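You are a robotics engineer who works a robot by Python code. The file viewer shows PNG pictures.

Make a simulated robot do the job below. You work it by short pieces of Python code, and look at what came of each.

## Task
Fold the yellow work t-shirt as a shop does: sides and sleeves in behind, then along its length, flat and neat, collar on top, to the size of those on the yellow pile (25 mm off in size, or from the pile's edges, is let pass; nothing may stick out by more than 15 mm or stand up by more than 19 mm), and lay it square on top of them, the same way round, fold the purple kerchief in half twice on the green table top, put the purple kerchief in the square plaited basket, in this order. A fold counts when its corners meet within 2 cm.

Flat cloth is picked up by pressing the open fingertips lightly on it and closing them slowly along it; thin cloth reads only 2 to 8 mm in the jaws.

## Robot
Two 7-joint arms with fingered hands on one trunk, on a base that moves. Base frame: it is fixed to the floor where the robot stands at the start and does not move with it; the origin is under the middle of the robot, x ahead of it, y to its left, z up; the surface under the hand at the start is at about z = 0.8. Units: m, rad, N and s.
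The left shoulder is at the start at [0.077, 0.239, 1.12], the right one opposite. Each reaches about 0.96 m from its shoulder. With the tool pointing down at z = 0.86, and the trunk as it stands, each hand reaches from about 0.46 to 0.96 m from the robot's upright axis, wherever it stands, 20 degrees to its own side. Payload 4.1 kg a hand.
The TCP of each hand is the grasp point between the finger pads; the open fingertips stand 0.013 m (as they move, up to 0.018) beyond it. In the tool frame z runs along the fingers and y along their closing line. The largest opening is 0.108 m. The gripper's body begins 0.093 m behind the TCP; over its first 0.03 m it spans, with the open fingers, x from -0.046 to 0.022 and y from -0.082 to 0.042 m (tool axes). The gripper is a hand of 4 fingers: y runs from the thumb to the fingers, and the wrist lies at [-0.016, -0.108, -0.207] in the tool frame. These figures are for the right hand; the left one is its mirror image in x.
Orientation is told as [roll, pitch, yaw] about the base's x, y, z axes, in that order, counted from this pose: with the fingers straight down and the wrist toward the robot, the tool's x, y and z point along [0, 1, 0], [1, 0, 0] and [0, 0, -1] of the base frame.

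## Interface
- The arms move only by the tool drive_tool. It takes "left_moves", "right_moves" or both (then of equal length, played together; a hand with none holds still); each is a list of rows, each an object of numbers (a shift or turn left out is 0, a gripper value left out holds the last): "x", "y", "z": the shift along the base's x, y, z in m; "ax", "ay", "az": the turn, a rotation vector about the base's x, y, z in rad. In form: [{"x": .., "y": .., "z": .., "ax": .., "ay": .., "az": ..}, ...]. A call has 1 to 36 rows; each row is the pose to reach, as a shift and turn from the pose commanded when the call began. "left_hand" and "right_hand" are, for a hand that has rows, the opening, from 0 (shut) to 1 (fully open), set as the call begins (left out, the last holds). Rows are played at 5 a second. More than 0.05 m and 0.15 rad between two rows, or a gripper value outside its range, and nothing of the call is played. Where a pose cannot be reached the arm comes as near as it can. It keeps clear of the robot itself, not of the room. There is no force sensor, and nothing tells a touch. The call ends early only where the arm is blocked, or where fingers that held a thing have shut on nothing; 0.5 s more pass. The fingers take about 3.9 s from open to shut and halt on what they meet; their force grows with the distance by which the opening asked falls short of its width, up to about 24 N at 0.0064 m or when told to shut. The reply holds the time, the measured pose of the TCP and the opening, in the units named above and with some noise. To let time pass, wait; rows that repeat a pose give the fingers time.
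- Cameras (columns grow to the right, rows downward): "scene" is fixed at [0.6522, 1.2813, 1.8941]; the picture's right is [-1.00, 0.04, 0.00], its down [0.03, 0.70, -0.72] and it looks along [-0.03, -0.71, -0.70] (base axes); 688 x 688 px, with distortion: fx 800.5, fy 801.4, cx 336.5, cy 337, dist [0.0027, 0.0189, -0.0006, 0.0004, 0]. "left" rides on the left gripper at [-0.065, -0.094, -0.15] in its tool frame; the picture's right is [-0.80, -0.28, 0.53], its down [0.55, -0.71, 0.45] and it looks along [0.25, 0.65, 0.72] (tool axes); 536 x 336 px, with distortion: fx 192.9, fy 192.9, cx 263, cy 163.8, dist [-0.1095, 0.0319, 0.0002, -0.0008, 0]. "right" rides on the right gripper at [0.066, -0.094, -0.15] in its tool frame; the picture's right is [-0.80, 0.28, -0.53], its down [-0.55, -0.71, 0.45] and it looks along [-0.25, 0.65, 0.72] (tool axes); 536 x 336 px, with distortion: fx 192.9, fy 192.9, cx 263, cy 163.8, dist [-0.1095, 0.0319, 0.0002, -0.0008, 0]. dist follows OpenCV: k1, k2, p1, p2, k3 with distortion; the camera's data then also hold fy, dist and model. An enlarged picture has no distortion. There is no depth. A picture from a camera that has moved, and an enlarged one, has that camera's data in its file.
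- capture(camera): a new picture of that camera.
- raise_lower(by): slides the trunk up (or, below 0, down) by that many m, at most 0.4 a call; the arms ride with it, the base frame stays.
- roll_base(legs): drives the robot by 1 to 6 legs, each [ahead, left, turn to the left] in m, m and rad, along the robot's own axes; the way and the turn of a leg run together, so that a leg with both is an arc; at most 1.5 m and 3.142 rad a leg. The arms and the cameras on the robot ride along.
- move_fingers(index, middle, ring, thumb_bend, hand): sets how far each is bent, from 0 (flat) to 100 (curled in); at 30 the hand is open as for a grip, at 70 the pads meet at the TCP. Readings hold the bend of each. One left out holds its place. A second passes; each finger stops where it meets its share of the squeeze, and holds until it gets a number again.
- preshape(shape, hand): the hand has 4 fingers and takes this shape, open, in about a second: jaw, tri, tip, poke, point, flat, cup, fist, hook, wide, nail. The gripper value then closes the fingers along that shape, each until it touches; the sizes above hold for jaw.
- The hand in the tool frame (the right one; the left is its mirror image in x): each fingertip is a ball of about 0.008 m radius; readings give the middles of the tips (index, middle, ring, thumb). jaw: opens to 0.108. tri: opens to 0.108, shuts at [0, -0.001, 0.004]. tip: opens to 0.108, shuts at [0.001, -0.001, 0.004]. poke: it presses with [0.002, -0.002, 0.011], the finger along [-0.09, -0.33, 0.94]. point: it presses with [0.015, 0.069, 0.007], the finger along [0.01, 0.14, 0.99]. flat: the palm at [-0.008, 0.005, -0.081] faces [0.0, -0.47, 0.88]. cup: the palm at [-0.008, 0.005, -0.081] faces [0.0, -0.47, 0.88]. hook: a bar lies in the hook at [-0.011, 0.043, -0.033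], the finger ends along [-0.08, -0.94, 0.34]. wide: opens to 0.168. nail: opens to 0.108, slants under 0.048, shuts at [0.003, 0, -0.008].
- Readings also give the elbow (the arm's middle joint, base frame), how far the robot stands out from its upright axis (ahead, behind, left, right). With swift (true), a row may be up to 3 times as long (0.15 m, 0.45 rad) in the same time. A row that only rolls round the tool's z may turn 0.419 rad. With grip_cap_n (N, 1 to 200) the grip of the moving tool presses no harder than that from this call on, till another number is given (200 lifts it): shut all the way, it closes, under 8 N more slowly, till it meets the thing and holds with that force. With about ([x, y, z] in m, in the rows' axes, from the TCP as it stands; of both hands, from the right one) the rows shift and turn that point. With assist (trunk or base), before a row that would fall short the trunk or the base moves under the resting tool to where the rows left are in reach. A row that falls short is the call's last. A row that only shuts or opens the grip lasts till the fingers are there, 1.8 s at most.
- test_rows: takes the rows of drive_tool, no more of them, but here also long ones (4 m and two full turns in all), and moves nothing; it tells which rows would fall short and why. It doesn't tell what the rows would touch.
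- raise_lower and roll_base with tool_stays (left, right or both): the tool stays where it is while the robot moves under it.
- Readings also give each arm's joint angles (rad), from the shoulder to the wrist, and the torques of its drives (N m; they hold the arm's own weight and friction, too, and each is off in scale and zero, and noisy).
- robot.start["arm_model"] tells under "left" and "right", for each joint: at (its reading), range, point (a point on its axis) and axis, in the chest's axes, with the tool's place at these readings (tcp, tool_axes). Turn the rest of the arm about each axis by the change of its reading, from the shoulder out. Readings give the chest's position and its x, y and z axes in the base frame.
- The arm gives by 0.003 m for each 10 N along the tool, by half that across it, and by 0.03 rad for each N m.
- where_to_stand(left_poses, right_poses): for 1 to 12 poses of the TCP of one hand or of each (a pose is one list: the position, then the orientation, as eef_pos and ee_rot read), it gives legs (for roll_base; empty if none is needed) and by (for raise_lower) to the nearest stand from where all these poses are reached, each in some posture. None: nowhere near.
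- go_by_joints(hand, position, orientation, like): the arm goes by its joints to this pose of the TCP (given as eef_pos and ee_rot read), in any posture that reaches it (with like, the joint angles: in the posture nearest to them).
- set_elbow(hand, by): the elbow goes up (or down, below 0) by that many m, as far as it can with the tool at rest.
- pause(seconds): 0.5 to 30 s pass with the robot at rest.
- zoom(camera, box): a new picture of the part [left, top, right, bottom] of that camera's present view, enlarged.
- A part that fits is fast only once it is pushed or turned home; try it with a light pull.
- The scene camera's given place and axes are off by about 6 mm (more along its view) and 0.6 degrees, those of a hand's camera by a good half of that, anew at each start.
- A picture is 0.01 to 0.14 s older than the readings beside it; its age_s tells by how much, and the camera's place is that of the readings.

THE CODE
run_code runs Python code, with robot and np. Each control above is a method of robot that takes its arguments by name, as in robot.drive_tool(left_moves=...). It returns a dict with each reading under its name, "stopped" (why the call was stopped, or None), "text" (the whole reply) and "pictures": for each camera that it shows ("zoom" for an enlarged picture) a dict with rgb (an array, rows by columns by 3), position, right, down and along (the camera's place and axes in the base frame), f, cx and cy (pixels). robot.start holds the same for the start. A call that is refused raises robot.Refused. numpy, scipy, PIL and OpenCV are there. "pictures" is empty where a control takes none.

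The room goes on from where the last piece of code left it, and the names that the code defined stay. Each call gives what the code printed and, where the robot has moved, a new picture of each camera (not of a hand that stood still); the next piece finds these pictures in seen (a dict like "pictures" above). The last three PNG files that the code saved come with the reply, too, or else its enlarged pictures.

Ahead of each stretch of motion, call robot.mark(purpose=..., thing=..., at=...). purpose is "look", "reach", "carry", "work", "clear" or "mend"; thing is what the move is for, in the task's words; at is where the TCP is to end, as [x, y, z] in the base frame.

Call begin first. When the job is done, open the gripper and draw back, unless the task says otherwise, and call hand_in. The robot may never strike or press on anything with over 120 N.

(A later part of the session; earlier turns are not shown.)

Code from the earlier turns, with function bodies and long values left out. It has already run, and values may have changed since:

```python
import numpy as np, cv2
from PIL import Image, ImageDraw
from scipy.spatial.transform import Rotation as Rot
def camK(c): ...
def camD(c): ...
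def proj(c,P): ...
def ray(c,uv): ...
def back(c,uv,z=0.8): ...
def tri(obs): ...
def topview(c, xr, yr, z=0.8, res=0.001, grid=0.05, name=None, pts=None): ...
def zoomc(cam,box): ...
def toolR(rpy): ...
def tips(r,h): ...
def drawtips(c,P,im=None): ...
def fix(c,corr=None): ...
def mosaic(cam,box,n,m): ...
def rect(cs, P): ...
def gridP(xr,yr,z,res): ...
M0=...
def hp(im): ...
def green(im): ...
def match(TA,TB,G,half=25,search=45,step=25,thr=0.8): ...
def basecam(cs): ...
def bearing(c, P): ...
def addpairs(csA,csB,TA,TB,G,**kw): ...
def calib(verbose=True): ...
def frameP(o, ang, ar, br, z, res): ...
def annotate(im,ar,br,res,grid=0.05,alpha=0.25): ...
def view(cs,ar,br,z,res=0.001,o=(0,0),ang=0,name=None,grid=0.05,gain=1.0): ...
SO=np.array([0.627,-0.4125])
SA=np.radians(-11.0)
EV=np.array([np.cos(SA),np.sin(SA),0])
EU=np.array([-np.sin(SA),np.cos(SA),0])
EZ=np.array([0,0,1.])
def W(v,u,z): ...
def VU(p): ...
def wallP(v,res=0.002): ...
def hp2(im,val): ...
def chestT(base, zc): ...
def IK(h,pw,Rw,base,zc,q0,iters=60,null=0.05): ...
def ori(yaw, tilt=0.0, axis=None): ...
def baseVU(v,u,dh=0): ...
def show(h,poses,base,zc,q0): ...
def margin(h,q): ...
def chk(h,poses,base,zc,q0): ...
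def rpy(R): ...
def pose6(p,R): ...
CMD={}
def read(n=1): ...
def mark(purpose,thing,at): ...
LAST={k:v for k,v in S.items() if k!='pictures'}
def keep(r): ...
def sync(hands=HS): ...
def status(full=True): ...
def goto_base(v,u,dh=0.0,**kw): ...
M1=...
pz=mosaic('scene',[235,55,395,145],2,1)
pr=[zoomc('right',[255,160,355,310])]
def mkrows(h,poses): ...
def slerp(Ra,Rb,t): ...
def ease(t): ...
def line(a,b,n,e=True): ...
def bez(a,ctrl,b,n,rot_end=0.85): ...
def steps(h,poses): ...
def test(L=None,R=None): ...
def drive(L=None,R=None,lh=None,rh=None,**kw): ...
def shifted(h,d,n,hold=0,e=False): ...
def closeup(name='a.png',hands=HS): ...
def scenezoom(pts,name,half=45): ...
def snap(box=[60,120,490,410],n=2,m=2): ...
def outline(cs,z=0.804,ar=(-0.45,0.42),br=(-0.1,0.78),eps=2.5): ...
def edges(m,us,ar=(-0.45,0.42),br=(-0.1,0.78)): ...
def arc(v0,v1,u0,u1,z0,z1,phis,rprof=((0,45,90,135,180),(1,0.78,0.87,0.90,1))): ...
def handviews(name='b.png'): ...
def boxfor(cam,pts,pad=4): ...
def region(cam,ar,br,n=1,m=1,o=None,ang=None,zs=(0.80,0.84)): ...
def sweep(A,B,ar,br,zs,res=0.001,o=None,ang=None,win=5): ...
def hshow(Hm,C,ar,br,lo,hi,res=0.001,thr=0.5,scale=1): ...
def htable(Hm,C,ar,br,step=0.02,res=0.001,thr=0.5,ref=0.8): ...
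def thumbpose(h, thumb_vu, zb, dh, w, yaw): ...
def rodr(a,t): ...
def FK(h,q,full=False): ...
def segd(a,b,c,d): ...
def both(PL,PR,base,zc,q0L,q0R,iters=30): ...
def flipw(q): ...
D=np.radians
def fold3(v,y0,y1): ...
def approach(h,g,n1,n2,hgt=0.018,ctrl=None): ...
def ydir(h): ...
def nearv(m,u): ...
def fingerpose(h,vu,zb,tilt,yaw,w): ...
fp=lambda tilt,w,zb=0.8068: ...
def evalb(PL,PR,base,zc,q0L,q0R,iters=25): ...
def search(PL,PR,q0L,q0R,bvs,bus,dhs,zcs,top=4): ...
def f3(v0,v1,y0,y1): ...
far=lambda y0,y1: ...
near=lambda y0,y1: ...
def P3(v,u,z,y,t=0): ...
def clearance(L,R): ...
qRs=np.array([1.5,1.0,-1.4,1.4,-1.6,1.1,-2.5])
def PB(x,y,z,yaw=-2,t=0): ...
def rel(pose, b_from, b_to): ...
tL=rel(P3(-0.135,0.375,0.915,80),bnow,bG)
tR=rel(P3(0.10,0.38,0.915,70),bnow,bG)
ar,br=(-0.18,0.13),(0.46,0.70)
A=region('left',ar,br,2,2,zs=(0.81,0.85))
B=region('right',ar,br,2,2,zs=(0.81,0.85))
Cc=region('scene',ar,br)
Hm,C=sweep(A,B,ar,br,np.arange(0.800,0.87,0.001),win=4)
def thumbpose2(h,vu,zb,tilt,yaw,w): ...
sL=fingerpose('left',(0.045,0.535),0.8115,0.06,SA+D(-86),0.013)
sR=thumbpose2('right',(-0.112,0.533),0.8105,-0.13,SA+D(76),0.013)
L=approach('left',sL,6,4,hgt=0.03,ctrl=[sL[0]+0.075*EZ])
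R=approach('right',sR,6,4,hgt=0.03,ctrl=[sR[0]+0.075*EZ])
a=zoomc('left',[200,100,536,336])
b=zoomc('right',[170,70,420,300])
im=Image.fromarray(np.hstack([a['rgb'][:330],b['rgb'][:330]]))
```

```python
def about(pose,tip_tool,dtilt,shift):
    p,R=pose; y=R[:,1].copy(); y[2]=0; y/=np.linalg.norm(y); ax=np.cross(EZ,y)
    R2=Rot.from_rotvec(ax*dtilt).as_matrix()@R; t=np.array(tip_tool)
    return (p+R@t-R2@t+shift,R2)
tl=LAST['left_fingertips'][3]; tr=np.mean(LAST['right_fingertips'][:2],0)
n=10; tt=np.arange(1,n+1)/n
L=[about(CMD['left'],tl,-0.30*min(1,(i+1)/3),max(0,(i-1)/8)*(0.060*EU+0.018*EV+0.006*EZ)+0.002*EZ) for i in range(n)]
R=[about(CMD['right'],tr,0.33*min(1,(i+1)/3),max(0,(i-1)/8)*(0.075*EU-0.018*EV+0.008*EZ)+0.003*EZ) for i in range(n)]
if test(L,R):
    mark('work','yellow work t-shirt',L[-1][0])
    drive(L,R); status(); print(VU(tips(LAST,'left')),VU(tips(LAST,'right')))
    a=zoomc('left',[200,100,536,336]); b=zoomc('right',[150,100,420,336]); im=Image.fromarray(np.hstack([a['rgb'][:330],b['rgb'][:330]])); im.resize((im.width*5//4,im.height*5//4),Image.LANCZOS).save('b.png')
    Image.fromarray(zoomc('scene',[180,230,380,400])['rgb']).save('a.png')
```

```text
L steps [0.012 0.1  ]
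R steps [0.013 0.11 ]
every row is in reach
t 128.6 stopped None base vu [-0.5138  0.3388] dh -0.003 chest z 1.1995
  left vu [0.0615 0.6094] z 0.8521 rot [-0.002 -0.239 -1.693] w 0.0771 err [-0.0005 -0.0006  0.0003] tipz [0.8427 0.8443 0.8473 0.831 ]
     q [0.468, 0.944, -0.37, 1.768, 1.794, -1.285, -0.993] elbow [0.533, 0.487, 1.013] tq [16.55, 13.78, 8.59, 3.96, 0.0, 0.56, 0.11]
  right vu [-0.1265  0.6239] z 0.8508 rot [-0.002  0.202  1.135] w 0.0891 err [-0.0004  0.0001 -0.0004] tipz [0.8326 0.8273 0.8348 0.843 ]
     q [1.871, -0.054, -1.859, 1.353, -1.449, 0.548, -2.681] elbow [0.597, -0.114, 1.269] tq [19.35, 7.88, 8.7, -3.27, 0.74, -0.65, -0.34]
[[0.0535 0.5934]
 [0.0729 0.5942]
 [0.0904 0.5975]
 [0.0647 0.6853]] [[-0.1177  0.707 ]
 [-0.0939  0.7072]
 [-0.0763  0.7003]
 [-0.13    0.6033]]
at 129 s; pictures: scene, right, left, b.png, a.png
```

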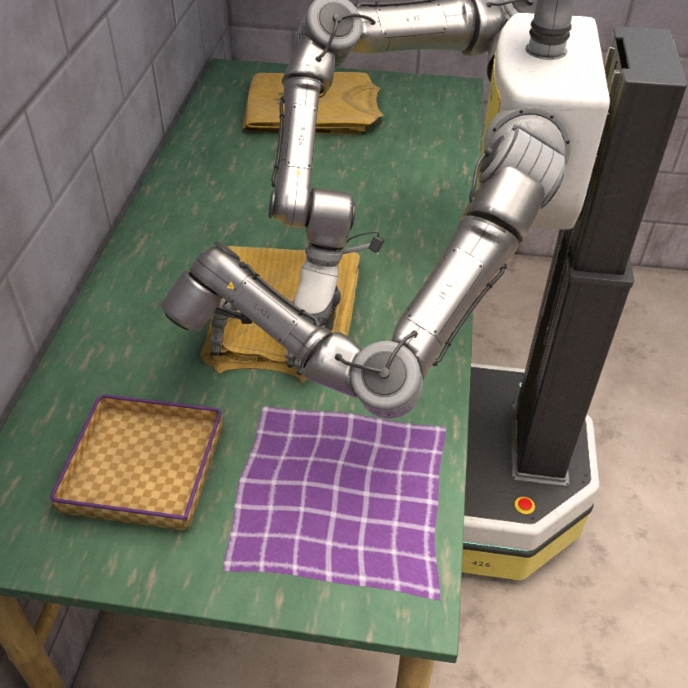

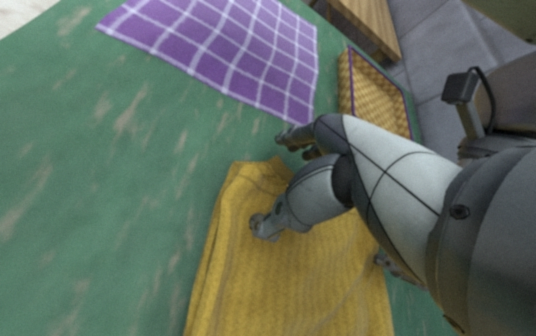

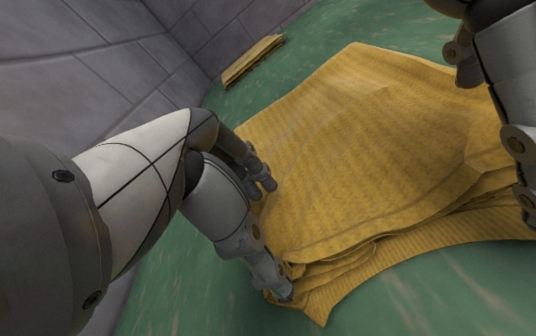

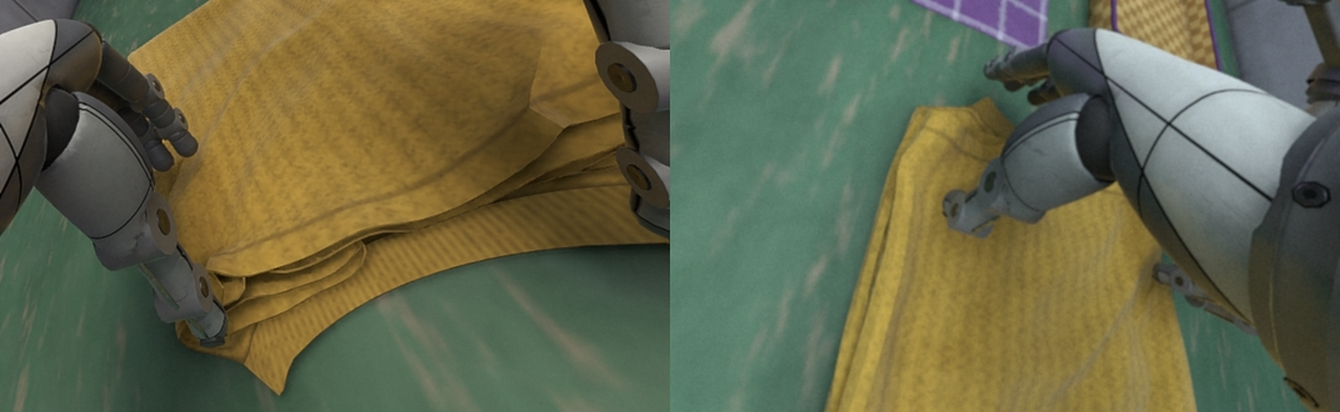

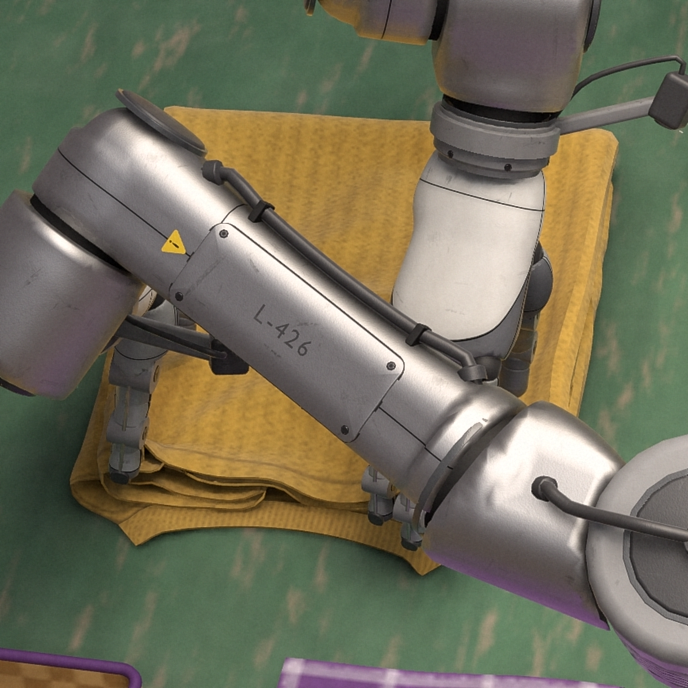

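```python
a0,b0=CMD['left'],CMD['right']
uL=(a0[0]+0.05*EZ+0.012*EU,ori(SA+D(-84),-0.12,np.array([-np.sin(SA+D(-84)),np.cos(SA+D(-84)),0]))); uR=(b0[0]+0.05*EZ+0.01*EU,ori(SA+D(74)))
L1=line(a0,uL,3,False); R1=line(b0,uR,3,False)
L2=bez(uL,[uL[0]+0.06*EZ,W(0.08,0.45,0.95)],tL,24,1.0); R2=bez(uR,[W(-0.11,0.55,0.97),W(-0.02,0.1,0.95)],tR,24,1.0)
L=L1+L2;R=R1+R2
clearance(L,R)
if test(L,R):
    mark('reach','yellow work t-shirt',W(-0.135,0.375,0.82))
    drive(L,R,0.42,0.42); status()
    cs=region('scene',(-0.2,0.16),(0.28,0.74),2,1)
    view(cs,(-0.2,0.16),(0.28,0.74),0.82,0.0006,o=SO,ang=SA,name='b.png')
    Image.fromarray(zoomc('scene',[180,220,380,400])['rgb']).save('a.png')
```

```text
clearance [0.18 0.18 0.18 0.18 0.17 0.17 0.16 0.16 0.15 0.15 0.15 0.15 0.16 0.17 0.18 0.19 0.2  0.21 0.22 0.23 0.23 0.24 0.24 0.24 0.24 0.24 0.23]
L steps [0.031 0.086]
R steps [0.046 0.068]
every row is in reach
t 135.2 stopped None base vu [-0.5138  0.3387] dh -0.005 chest z 1.1994
  left vu [0.0294 0.1753] z 0.9154 rot [0.005 0.005 0.059] w 0.0459 err [ 0.0002 -0.0004  0.0004] tipz [0.9031 0.903  0.9077 0.9051]
     q [1.157, 0.058, -1.248, 1.745, 0.51, -2.002, 1.873] elbow [0.638, 0.092, 1.045] tq [18.85, 0.47, 8.19, 2.39, -1.65, -0.08, 0.06]
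  right vu [ 0.1314 -0.0365] z 0.9144 rot [ 0.002  0.    -0.11 ] w 0.0447 err [-0.0006 -0.0007 -0.0006] tipz [0.9024 0.9024 0.9063 0.9036]
     q [1.716, 1.333, -2.142, 1.655, -1.782, 0.408, -2.34] elbow [0.39, -0.562, 1.331] tq [20.38, 1.44, 8.59, -3.39, 0.52, -0.66, -0.31]
at 135 s; pictures: scene, right, left, b.png, a.png
```

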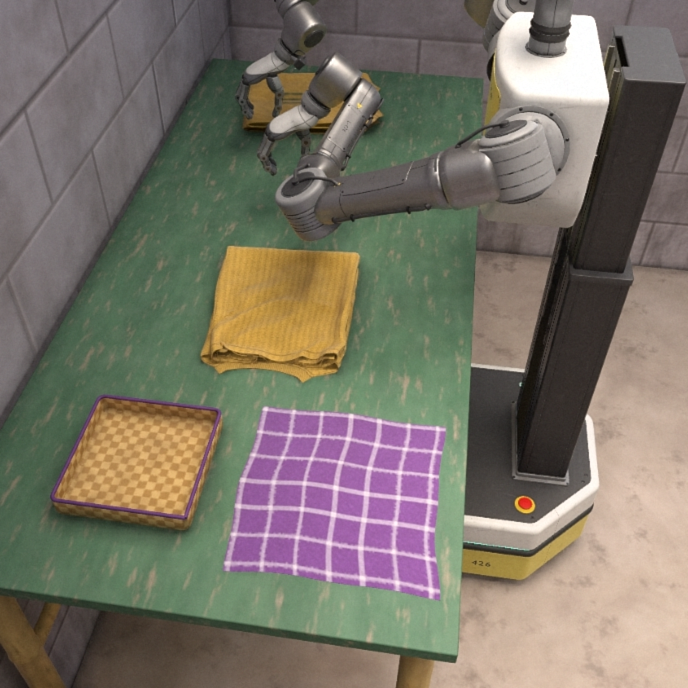

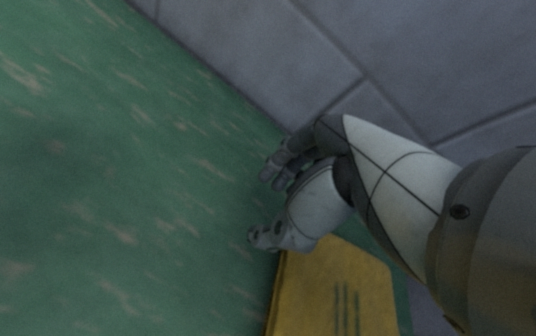

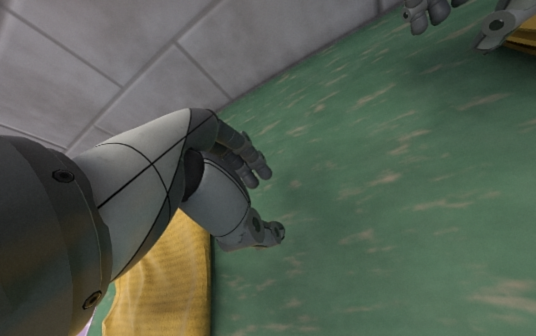

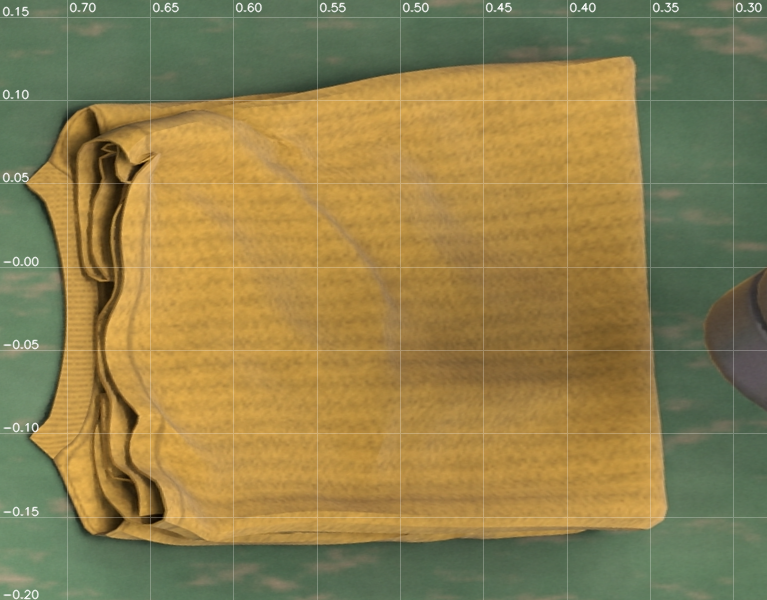

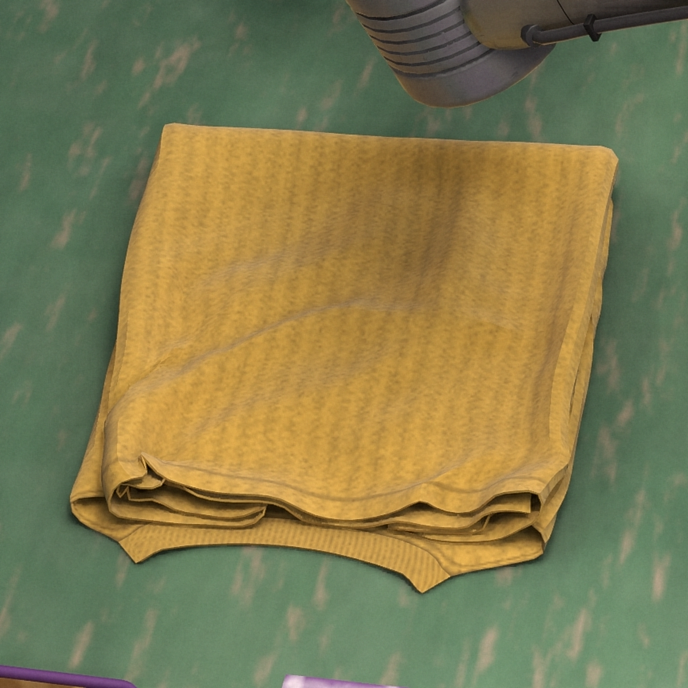

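```python
r=goto_base(-0.51,-0.05,D(65)); sync(); status()
ar,br=(-0.2,0.16),(0.28,0.56)
A=region('left',ar,br,2,2); B=region('right',ar,br,2,2)
Hm,C=sweep(A,B,ar,br,np.arange(0.798,0.85,0.001),win=4); htable(Hm,C,ar,br,step=0.015,thr=0.55)
Image.fromarray(np.hstack([view(x,ar,br,0.812,0.0006,o=SO,ang=SA,grid=0.02) for x in (A,B)])).save('a.png')
```

```text
leg [-0.21635779880471054, -0.34892990192793916, 1.139477796076938]
t 138.4 stopped None base vu [-0.5065 -0.0422] dh 1.127 chest z 1.1994
  left vu [-0.1312  0.3815] z 0.9148 rot [0.005 0.005 1.192] w 0.0459 err [0. 0. 0.] tipz [0.9025 0.9024 0.9071 0.9045]
     q [1.157, 0.058, -1.248, 1.745, 0.508, -2.0, 1.873] elbow [0.243, 0.084, 1.045] tq [19.92, -0.16, 8.0, 2.92, -1.5, -0.29, 0.14]
  right vu [0.1038 0.3842] z 0.9144 rot [0.002 0.002 1.023] w 0.0447 err [0. 0. 0.] tipz [0.9024 0.9023 0.9063 0.9037]
     q [1.716, 1.332, -2.142, 1.653, -1.782, 0.41, -2.34] elbow [0.73, -0.418, 1.331] tq [19.67, 2.29, 8.53, -3.05, 0.58, -0.76, -0.34]
       553  538  523  508  493  478  462  448  433  418  403  388  373  358  342  328  313  298
  152    3    1    2    2    4    7   43    6    3    .    5    .    .   -2    0    0    .    .
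  138   17    2    5    .   49    .    .    .    .    .   34    .    0    1    1    1    .    .
  122   27   28   32   33   32   31   33   35   35   38   40   37    2    2    1    1    1    .
  108   31   32   33   33   33   34   35   36   37   39   40   40    8    3    1    2    2    .
   92   33   33   34   36   35   35   37   38   37   38   40   39    7    8    1    3    .   -1
   78   26   26   25   27   31   27   28   28   30   33   36   37   34    8    1   -2    0   29
   62   23   23   24   24   22   21   21   21   23   27   30   34   34    8    4    2    0   21
   48   23   25   27   27   25   20   19   19   19   21   25   31   32    5    2    1    3    3
   32   26   24   27   29   26   22   17   16   16   17   21   27   30    6    2    2    1    3
   17   28   25   22   25   25   23   19   16   15   15   19   23   28    5   10   39    2    .
    3   24   28   25   20   21   23   22   19   17   15   16   20   26    6   11    7    .    .
  -13   21   24   27   21   18   19   21   20   18   17   16   18   24   11   12    2    2    1
  -27   19   23   27   23   20   17   18   19   18   18   18   18   22   12   13    2    1    2
  -43   25   26   29   26   19   18   18   18   18   18   18   19   27   27   16    1    1    1
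  -57   28   29   31   28   25   23   21   20   19   19   19   23   29   12   12    0    2    1
  -73   27   29   32   31   31   30   29   28   25   24   25   26   32    8   11   -1    3    2
  -88   22   26   30   31   30   29   27   26   23   22   24   26   34    8    8   34    3   21
 -103   18   20   26   27   25   23   21   22   20   21   23   -2   -2    4    4    .    .    .
 -118   26   28   49   43   42   26   19   19   20   22   24    .    .    0   -2    .    .    .
 -132   40    .    .    .   31   36   19   22   22   22    .    0    .    .    .    .    .    .
 -148    .   38   42   26   27   33   33   45    .    .    .    .    .    .    .    .    .    .
 -162   34   39    .   12   44   47   26    .    .    .    .    .    .    .    .    .    .    .
 -178    .   15    .   11    2   12    .    .    .    .    .    .    .    .    .    .    .    .
 -192   36   -2   -2    .    .    .    .    .    .    .    .    .    .    .    .    .    .    .
at 138 s; pictures: scene, right, left, a.png
```

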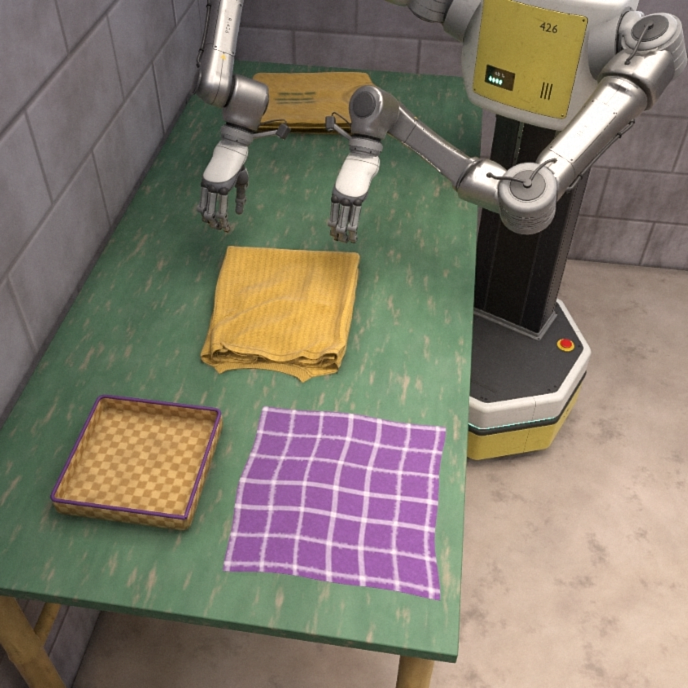

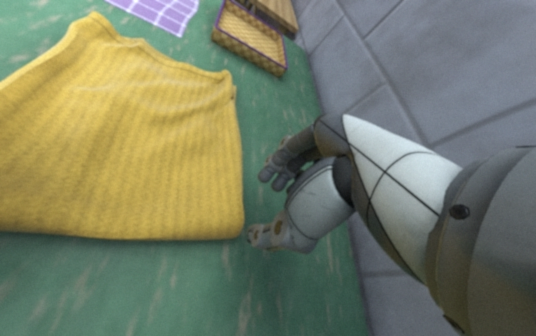

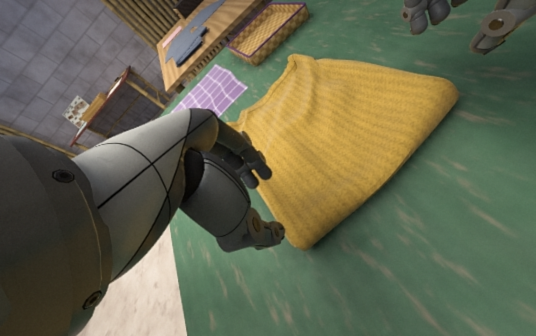

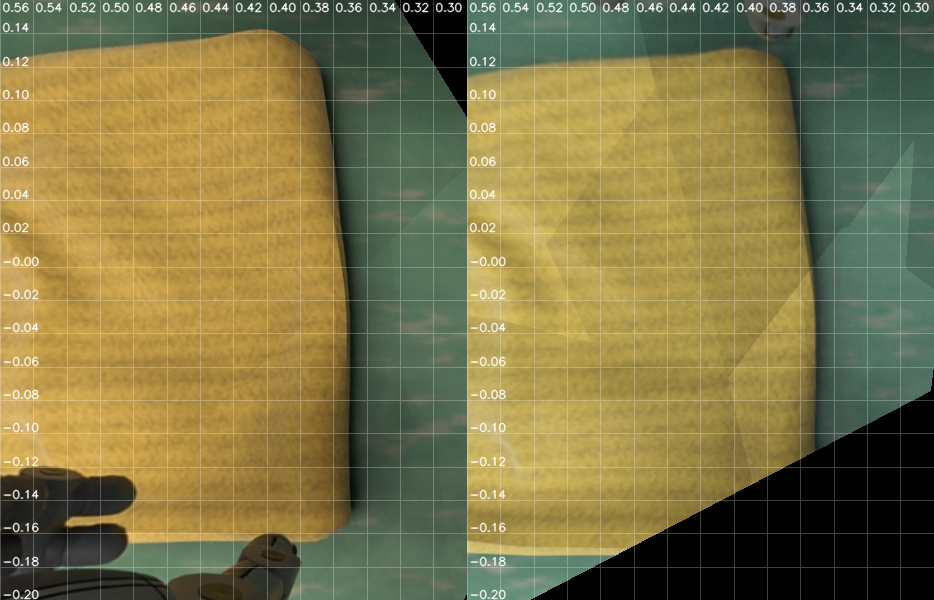

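```python
YL,YR=86,82
def fp2(h,vu,zb,tilt,y,w): return fingerpose(h,vu,zb,tilt,SA+D(y),w)
IL=(-0.128,0.402); IR=(0.096,0.414)
gL=fp2('left',IL,0.8085,-0.135,YL,0.045); gR=fp2('right',IR,0.8085,-0.135,YR,0.045)
L=approach('left',gL,5,5,hgt=0.04,ctrl=[gL[0]+0.07*EZ]); R=approach('right',gR,5,5,hgt=0.04,ctrl=[gR[0]+0.07*EZ])
cL=fp2('left',IL,0.8085,-0.28,YL,0.004); cR=fp2('right',IR,0.8085,-0.28,YR,0.004)
upL=(cL[0]+0.2*EZ-0.03*EU,ori(SA+D(YL))); upR=(cR[0]+0.2*EZ-0.03*EU,ori(SA+D(YR)))
test(L+line(gL,cL,4)+line(cL,upL,8),R+line(gR,cR,4)+line(cR,upR,8))
```

```text
L steps [0.031 0.046]
R steps [0.031 0.065]
every row is in reach
at 138 s; pictures: scene
```

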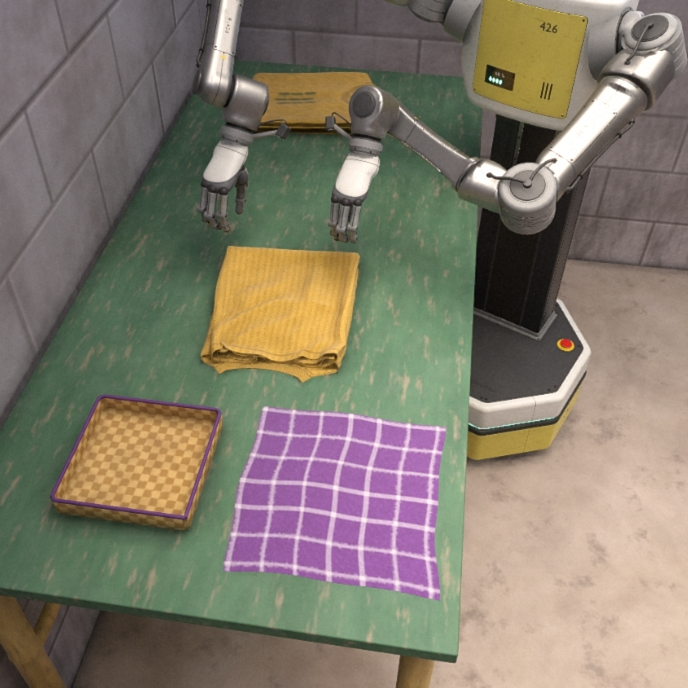

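```python
mark('reach','yellow work t-shirt',gL[0])
drive(L,R); status(); print(VU(tips(LAST,'left')),VU(tips(LAST,'right')))
a=zoomc('left',[200,100,440,290]); b=zoomc('right',[110,110,340,290]); im=Image.fromarray(np.hstack([a['rgb'][:330],b['rgb'][:330]])); im.resize((im.width*5//4,im.height*5//4),Image.LANCZOS).save('b.png')
Image.fromarray(zoomc('scene',[190,200,380,390])['rgb']).save('a.png')
```

```text
t 140.8 stopped None base vu [-0.5066 -0.042 ] dh 1.127 chest z 1.1992
  left vu [-0.1301  0.37  ] z 0.8176 rot [ 0.    -0.138  1.305] w 0.0462 err [-0.0002 -0.0013  0.0012] tipz [0.8097 0.8101 0.8141 0.8029]
     q [1.279, 0.017, -1.653, 1.627, 0.607, -1.843, 2.3] elbow [0.268, 0.074, 1.073] tq [17.0, 2.08, 7.28, 1.22, -1.31, -0.09, 0.02]
  right vu [0.0919 0.3828] z 0.8180 rot [-0.002 -0.14   1.237] w 0.0447 err [-0.     -0.0008  0.0016] tipz [0.8101 0.8103 0.8143 0.8029]
     q [1.323, 1.306, -1.843, 1.63, -2.286, 0.229, -2.168] elbow [0.746, -0.427, 1.244] tq [18.37, 5.56, 6.85, -1.7, 0.42, -0.43, -0.35]
[[-0.1189  0.3998]
 [-0.1376  0.4019]
 [-0.1548  0.4024]
 [-0.1352  0.34  ]] [[0.0872 0.4133]
 [0.1061 0.4117]
 [0.1216 0.409 ]
 [0.0909 0.352 ]]
at 141 s; pictures: scene, right, left, b.png, a.png
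```

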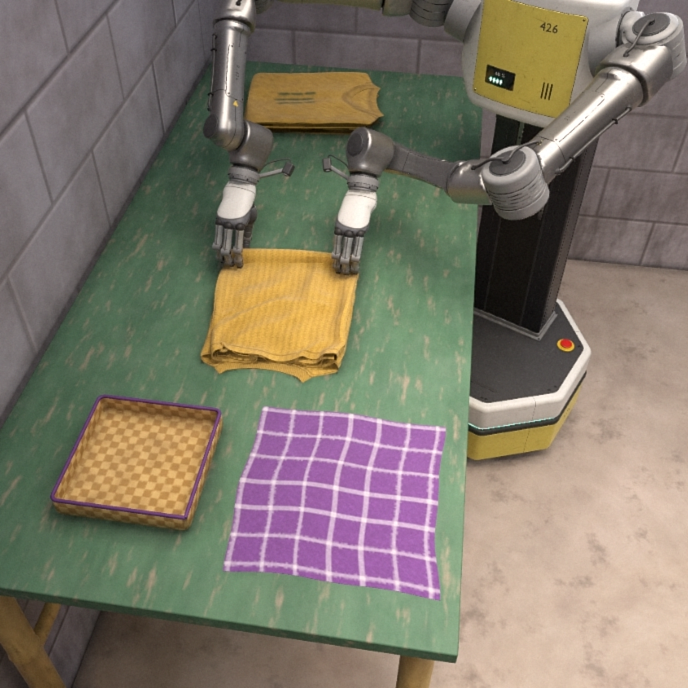

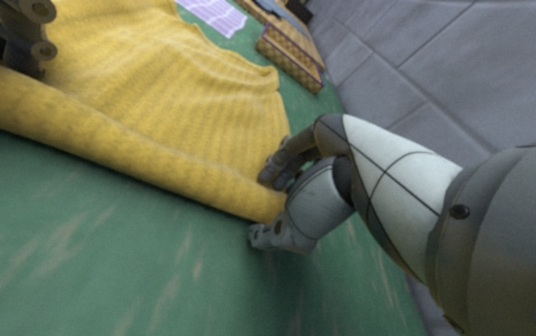

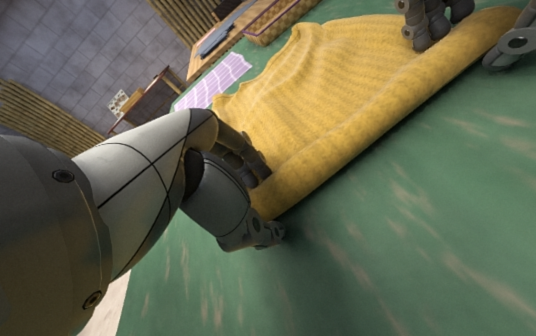

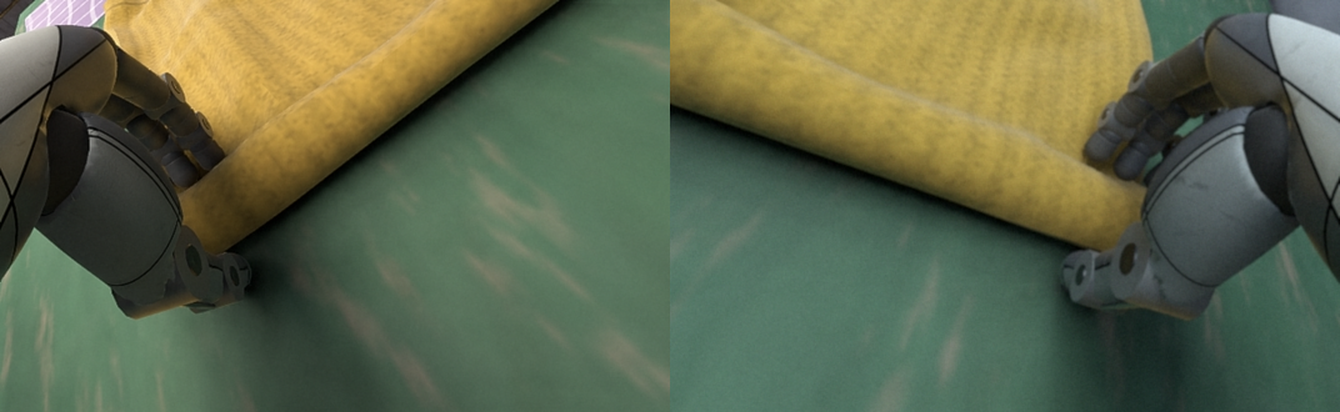

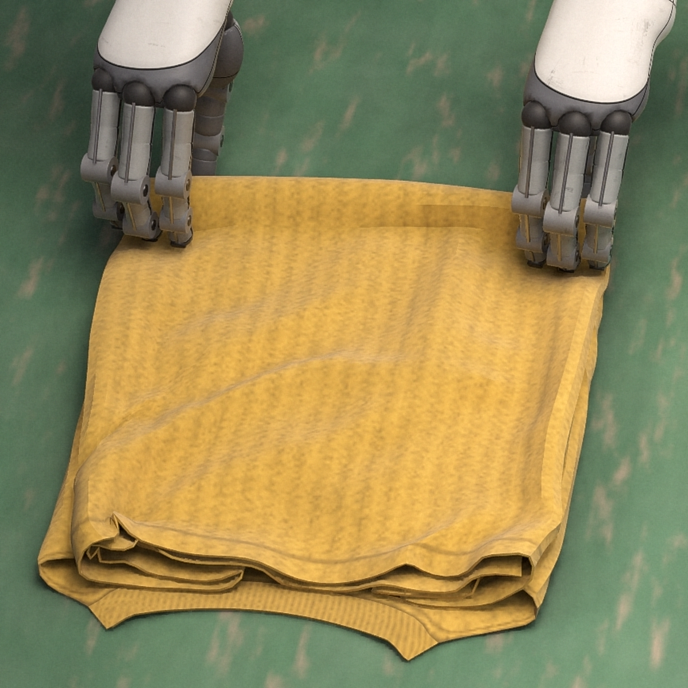

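```python
ws=[max(0.005,0.045-0.0055*(i+1)) for i in range(11)]
L=[fp2('left',IL,0.809,-0.135-0.13*(0.045-w)/0.04,YL,w) for w in ws]; R=[fp2('right',IR,0.809,-0.135-0.13*(0.045-w)/0.04,YR,w) for w in ws]
mark('carry','yellow work t-shirt',[0.78,-0.59,0.865])
drive(L,R,0,0); status(); print(VU(tips(LAST,'left')),VU(tips(LAST,'right'))); print(LAST['left_fingertips'],LAST['right_fingertips'])
a=zoomc('left',[200,100,440,290]); b=zoomc('right',[110,110,340,290]); im=Image.fromarray(np.hstack([a['rgb'][:330],b['rgb'][:330]])); im.resize((im.width*5//4,im.height*5//4),Image.LANCZOS).save('b.png')
Image.fromarray(zoomc('scene',[190,200,380,390])['rgb']).save('a.png')
```

```text
t 143.6 stopped None base vu [-0.5066 -0.042 ] dh 1.127 chest z 1.199
  left vu [-0.1285  0.3898] z 0.8202 rot [-0.002 -0.267  1.307] w 0.0012 err [ 0.     -0.001   0.0021] tipz [0.8087 0.8089 0.8112 0.8043]
     q [1.295, 0.003, -1.716, 1.59, 0.532, -1.871, 2.32] elbow [0.272, 0.07, 1.075] tq [16.63, 2.14, 6.15, 0.63, -0.83, -0.52, 0.03]
  right vu [0.0938 0.4019] z 0.8202 rot [-0.002 -0.267  1.241] w 0.0 err [-0.0008 -0.0009  0.0021] tipz [0.8086 0.8092 0.8109 0.8038]
     q [1.084, 1.321, -1.518, 1.655, -2.529, 0.264, -2.068] elbow [0.745, -0.455, 1.202] tq [17.06, 9.26, 7.41, -1.53, 0.14, -0.05, -0.43]
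[[-0.1249  0.3955]
 [-0.1374  0.3982]
 [-0.1551  0.3934]
 [-0.1298  0.3755]] [[0.0868 0.4083]
 [0.1043 0.4067]
 [0.1221 0.4002]
 [0.0915 0.3886]]
[[-0.0032, 0.0048, 0.0049], [0.0094, 0.0066, 0.0052], [0.0267, 0.0013, 0.0013], [0.0002, -0.016, 0.0038]] [[0.0079, 0.0042, 0.0049], [-0.0097, 0.0052, 0.0046], [-0.0282, 0.0018, 0.0019], [0.0005, -0.0152, 0.0045]]
at 144 s; pictures: scene, right, left, b.png, a.png
```

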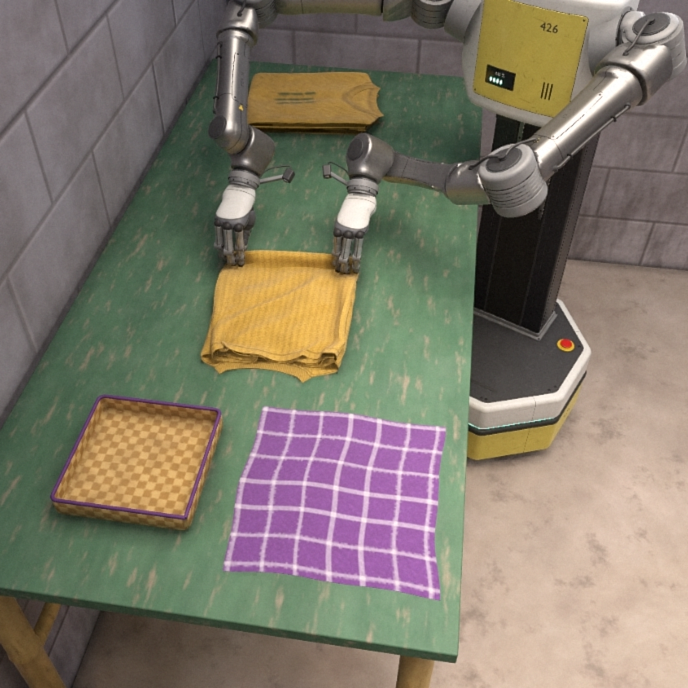

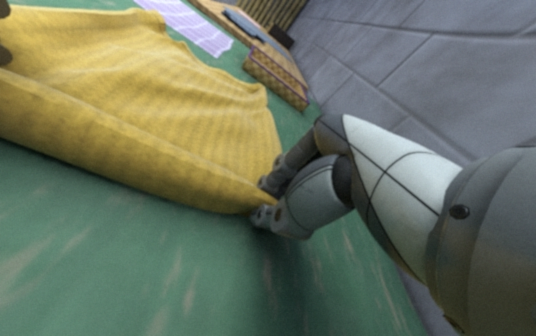

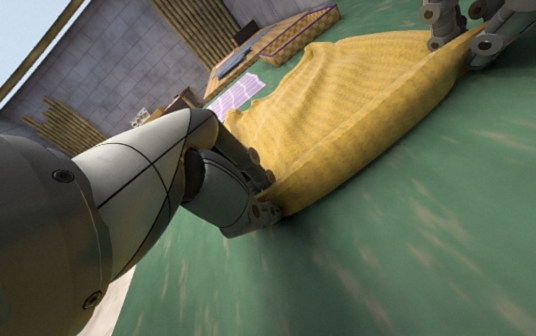

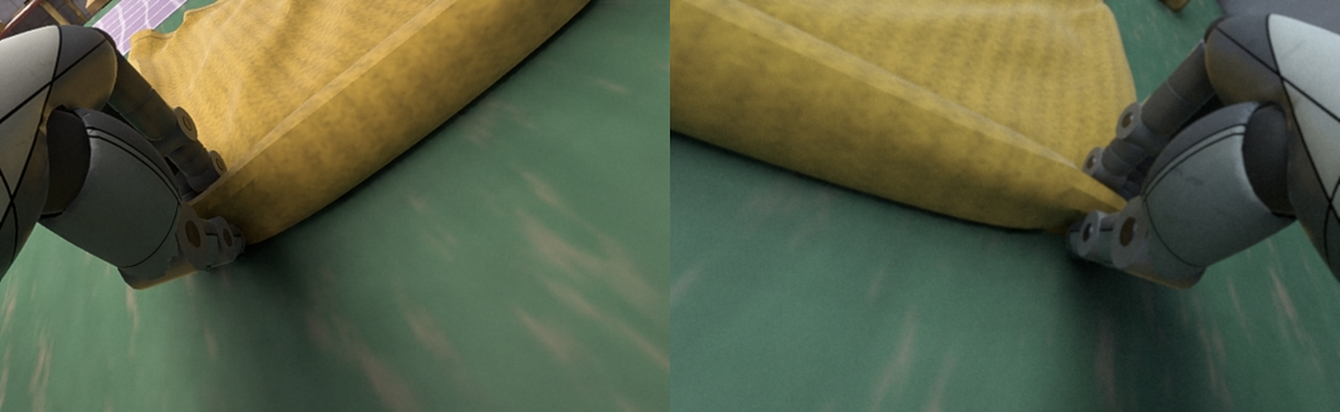

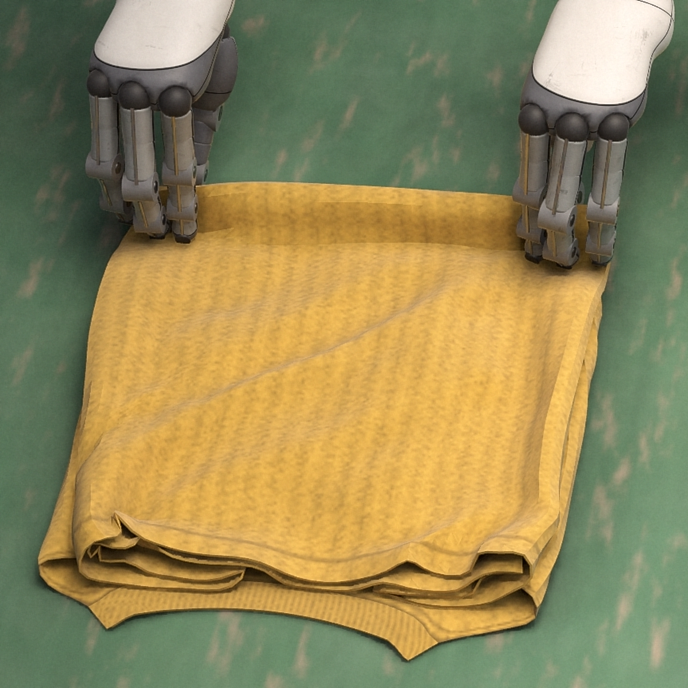

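```python
a0,b0=CMD['left'],CMD['right']
upL=(a0[0]+0.16*EZ-0.02*EU-0.005*EV,ori(SA+D(YL-1),-0.05,np.cross(EZ,ydir('left')))); upR=(b0[0]+0.16*EZ-0.02*EU-0.005*EV,ori(SA+D(YR-1),-0.05,np.cross(EZ,ydir('right'))))
L=line(a0,upL,11); R=line(b0,upR,11)
if test(L,R):
    drive(L,R); status()
    Image.fromarray(zoomc('scene',[170,140,400,390])['rgb']).save('a.png')
qL=np.array(LAST['left_joint angles']); qR=np.array(LAST['right_joint angles'])
PL=[PB(0.34,-0.58,1.21,-10,0.2),PB(0.35,-0.58,1.14,-10,0.25),PB(0.55,-0.585,1.02,-10,0.3),PB(0.775,-0.59,0.865,-10,0.35)]
PR=[PB(0.333,-0.803,1.21,-18,0.2),PB(0.343,-0.803,1.14,-18,0.25),PB(0.543,-0.808,1.02,-18,0.3),PB(0.768,-0.813,0.865,-18,0.35)]
o=search(PL,PR,qL,qRs,(-0.52,-0.55,-0.58,-0.61),(-0.2,-0.15,-0.1,-0.05,0),(-10,0,10,20),(1.2,),top=8)
```

```text
L steps [0.018 0.024]
R steps [0.018 0.024]
every row is in reach
t 147.4 stopped None base vu [-0.5066 -0.042 ] dh 1.127 chest z 1.2
  left vu [-0.1339  0.3703] z 0.9786 rot [ 0.004 -0.051  1.29 ] w 0.0 err [-0.0002 -0.0005  0.0005] tipz [0.967  0.9662 0.9689 0.966 ]
     q [1.763, 0.19, -1.59, 1.871, 1.14, -1.719, 2.409] elbow [0.28, 0.1, 1.272] tq [19.56, 9.38, 8.29, -1.11, -1.56, -0.58, 0.11]
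  right vu [0.0888 0.3826] z 0.9785 rot [-0.003 -0.056  1.224] w 0.0 err [-0.0007 -0.0002  0.0004] tipz [0.9651 0.9662 0.9688 0.9652]
     q [1.747, 1.457, -2.075, 1.709, -1.475, 0.393, -2.847] elbow [0.724, -0.464, 1.341] tq [18.72, 0.63, 9.47, -3.4, 0.84, -0.93, -0.33]
   0.34 -0.52 -0.05 0 1.2 0.22 0.3 [ 1.52  0.28 -1.63  1.24  1.34 -1.1   1.4 ] [ 1.31  0.9  -1.47  1.   -1.69  1.08 -2.62]
   0.30 -0.55 -0.1 0 1.2 0.22 0.32 [ 1.49  0.34 -1.61  1.2   1.35 -1.08  1.28] [ 1.34  0.75 -1.46  0.85 -1.69  1.11 -2.63]
   0.27 -0.55 -0.05 0 1.2 0.22 0.33 [ 1.51  0.21 -1.6   1.05  1.38 -1.1   1.26] [ 1.31  0.82 -1.43  0.82 -1.66  1.09 -2.73]
   0.27 -0.52 0 0 1.2 0.22 0.32 [ 1.54  0.13 -1.62  1.06  1.38 -1.11  1.36] [ 1.29  0.96 -1.49  0.96 -1.62  1.04 -2.73]
   0.25 -0.52 -0.05 -10 1.2 0.22 0.31 [ 1.48  0.55 -1.66  1.48  1.27 -1.1   1.55] [ 1.38  0.6  -1.47  0.74 -1.66  1.09 -2.76]
   0.20 -0.58 -0.15 10 1.2 0.22 0.33 [ 1.51  0.02 -1.52  0.68  1.46 -1.09  0.87] [ 1.28  0.9  -1.41  0.91 -1.72  1.13 -2.54]
   0.17 -0.55 -0.1 10 1.2 0.22 0.31 [ 1.53  0.01 -1.56  0.83  1.42 -1.09  1.05] [ 1.25  1.05 -1.45  1.07 -1.7   1.09 -2.52]
   0.17 -0.58 -0.1 0 1.2 0.22 0.34 [ 1.48  0.26 -1.57  0.99  1.4  -1.09  1.13] [ 1.35  0.65 -1.45  0.62 -1.64  1.1  -2.77]
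at 147 s; pictures: scene, right, left, a.png
```

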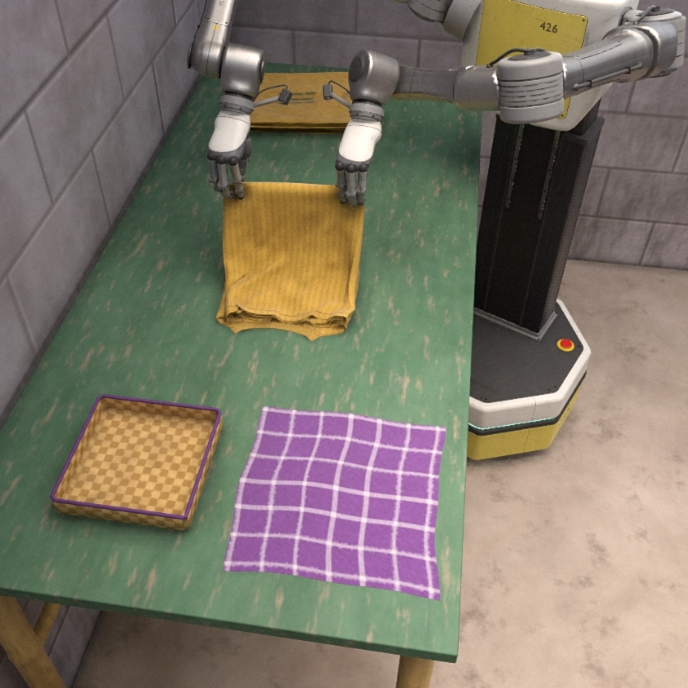

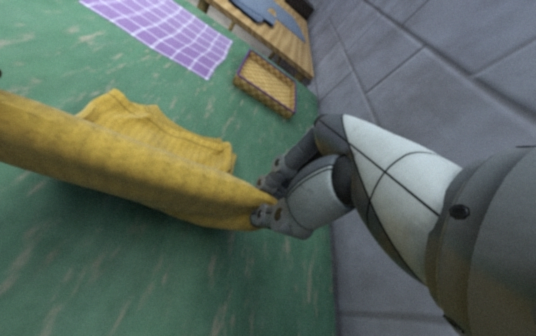

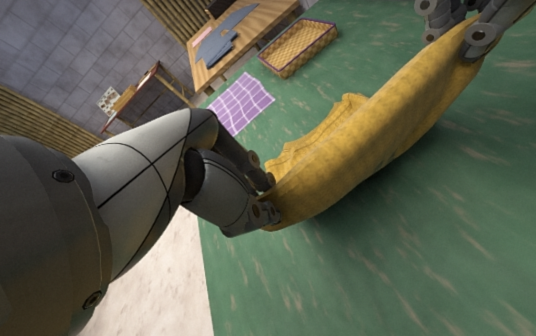

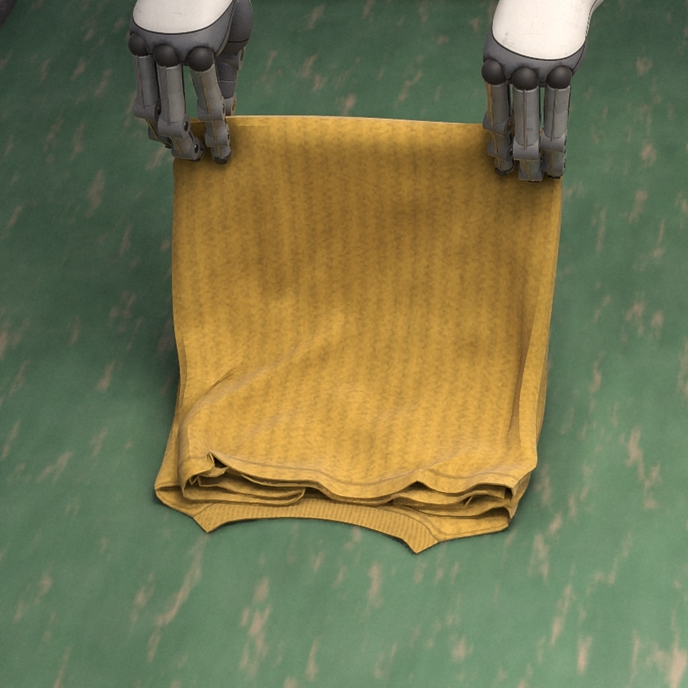

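```python
ar,br=(0.40,0.84),(-0.88,-0.52)
Hm,C=sweep(pz,pr,ar,br,np.arange(0.80,0.85,0.001),o=(0,0),ang=0,win=10); htable(Hm,C,ar,br,step=0.04,thr=0.4)
Hm,C=sweep(pz,M0['right'],ar,br,np.arange(0.80,0.85,0.001),o=(0,0),ang=0,win=10); htable(Hm,C,ar,br,step=0.04,thr=0.4)
PC=np.array([0.62,-0.698]); PA=D(-2.0)
a=view(pz,(-0.22,0.22),(-0.2,0.2),0.833,0.0009,o=PC,ang=PA,gain=1.3,grid=0.02); b=view(M1['right'],(-0.22,0.22),(-0.2,0.2),0.833,0.0009,o=PC,ang=PA,gain=1.3,grid=0.02); c_=view(M0['right'],(-0.22,0.22),(-0.2,0.2),0.833,0.0009,o=PC,ang=PA,gain=1.3,grid=0.02)
Image.fromarray(np.hstack([a,b,c_])).save('pile_t.png')
EA=np.array([np.cos(PA),np.sin(PA),0]); EB=np.array([-np.sin(PA),np.cos(PA),0])
def WP(a,b,z): return np.array([PC[0],PC[1],z])+a*EA+b*EB
def AB(p): d=np.array(p,float)[...,:2]-PC; return np.stack([d@EA[:2],d@EB[:2]],-1)
def PP(a,b,z,yaw,t): return (WP(a,b,z),ori(PA+D(yaw),t,EB))
bnow=np.array(LAST['robot x, y, heading']); bLay=np.array(baseVU(-0.535,-0.075,0))
cL=rel(PP(-0.275,0.1115,1.225,-8,0.15),bnow,bLay); cR=rel(PP(-0.275,-0.1115,1.225,-14,0.15),bnow,bLay); print(VU(cL[0]),VU(cR[0]))
def pairpath(a0,b0,a1,b1,ctrl,n,rot_end=1.0):
    # midpoint on a Bezier curve, the line between the hands turning evenly
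    m0=(a0[0]+b0[0])/2; m1=(a1[0]+b1[0])/2; d0=(a0[0]-b0[0])/2; d1=(a1[0]-b1[0])/2
    an=np.arctan2(d0[0]*d1[1]-d0[1]*d1[0],d0[:2]@d1[:2]); L=[];R=[]
    M=bez((m0,a0[1]),ctrl,(m1,a1[1]),n,rot_end)
    for i,(m,_) in enumerate(M):
        k=min(1,(i+1)/n/rot_end); k=0.6*k+0.4*ease(k)
        d=Rot.from_euler('z',an*k).apply(d0)*[1,1,0]; d*=(np.linalg.norm(d0[:2])*(1-k)+np.linalg.norm(d1[:2])*k)/np.linalg.norm(d); d[2]=d0[2]*(1-k)+d1[2]*k
        L.append((m+d,slerp(a0[1],a1[1],k))); R.append((m-d,slerp(b0[1],b1[1],k)))
    return L,R
a0,b0=CMD['left'],CMD['right']
L,R=pairpath(a0,b0,cL,cR,[(a0[0]+b0[0])/2+0.17*EZ-0.04*EU-0.02*EV],22)
ok=test(L,R)
```

```text
-540 -580 -620 -660 -700 -740 -780 -820 -860
  820    1    .    .   32    .    .    .    .    .
  780    1   33   33   32    .    .    .    .    .
  740    2   38   26    .    .    .    .    .    .
  700    1   12    .    .    .    .    .    .    .
  660    1   14    .    .    .    .    .   37   12
  620    1   15    .    .    .    .   38   37   36
  580   23    .    .    .    .   36   36   37    .
  540    6    .    .   34   32   33   33   37   36
  500   34   31   32   30   27   27   32   36   35
  460    1   29   26   22   22   24   27   34    .
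  420    1    1    1   22   22   23   22    .    .
      -540 -580 -620 -660 -700 -740 -780 -820 -860
  820    1    3   16   30   30   30   31    2    1
  780    1   33   33   31   30   31   32   34   29
  740    1   36   34   32   28   32   37   37   27
  700    1   34   35   33   30   33   35   36   23
  660    1   36   36   33   31   32   37   36   19
  620    2   35   36   35   31   33    .    .    .
  580    3   33    .    .    .    .    .    .    .
  540    .    .    .    .    .    .    .    .    .
  500    .    .    .    .    .    .    .    .    .
  460    .    .    .    .    .    .    .    .    .
  420    .    .    .    .    .    .    .    .    .
[-0.2546  0.1632] [-0.0407  0.1001]
L steps [0.02  0.021]
R steps [0.023 0.023]
every row is in reach
at 149 s; pictures: scene, pile_t.png
```

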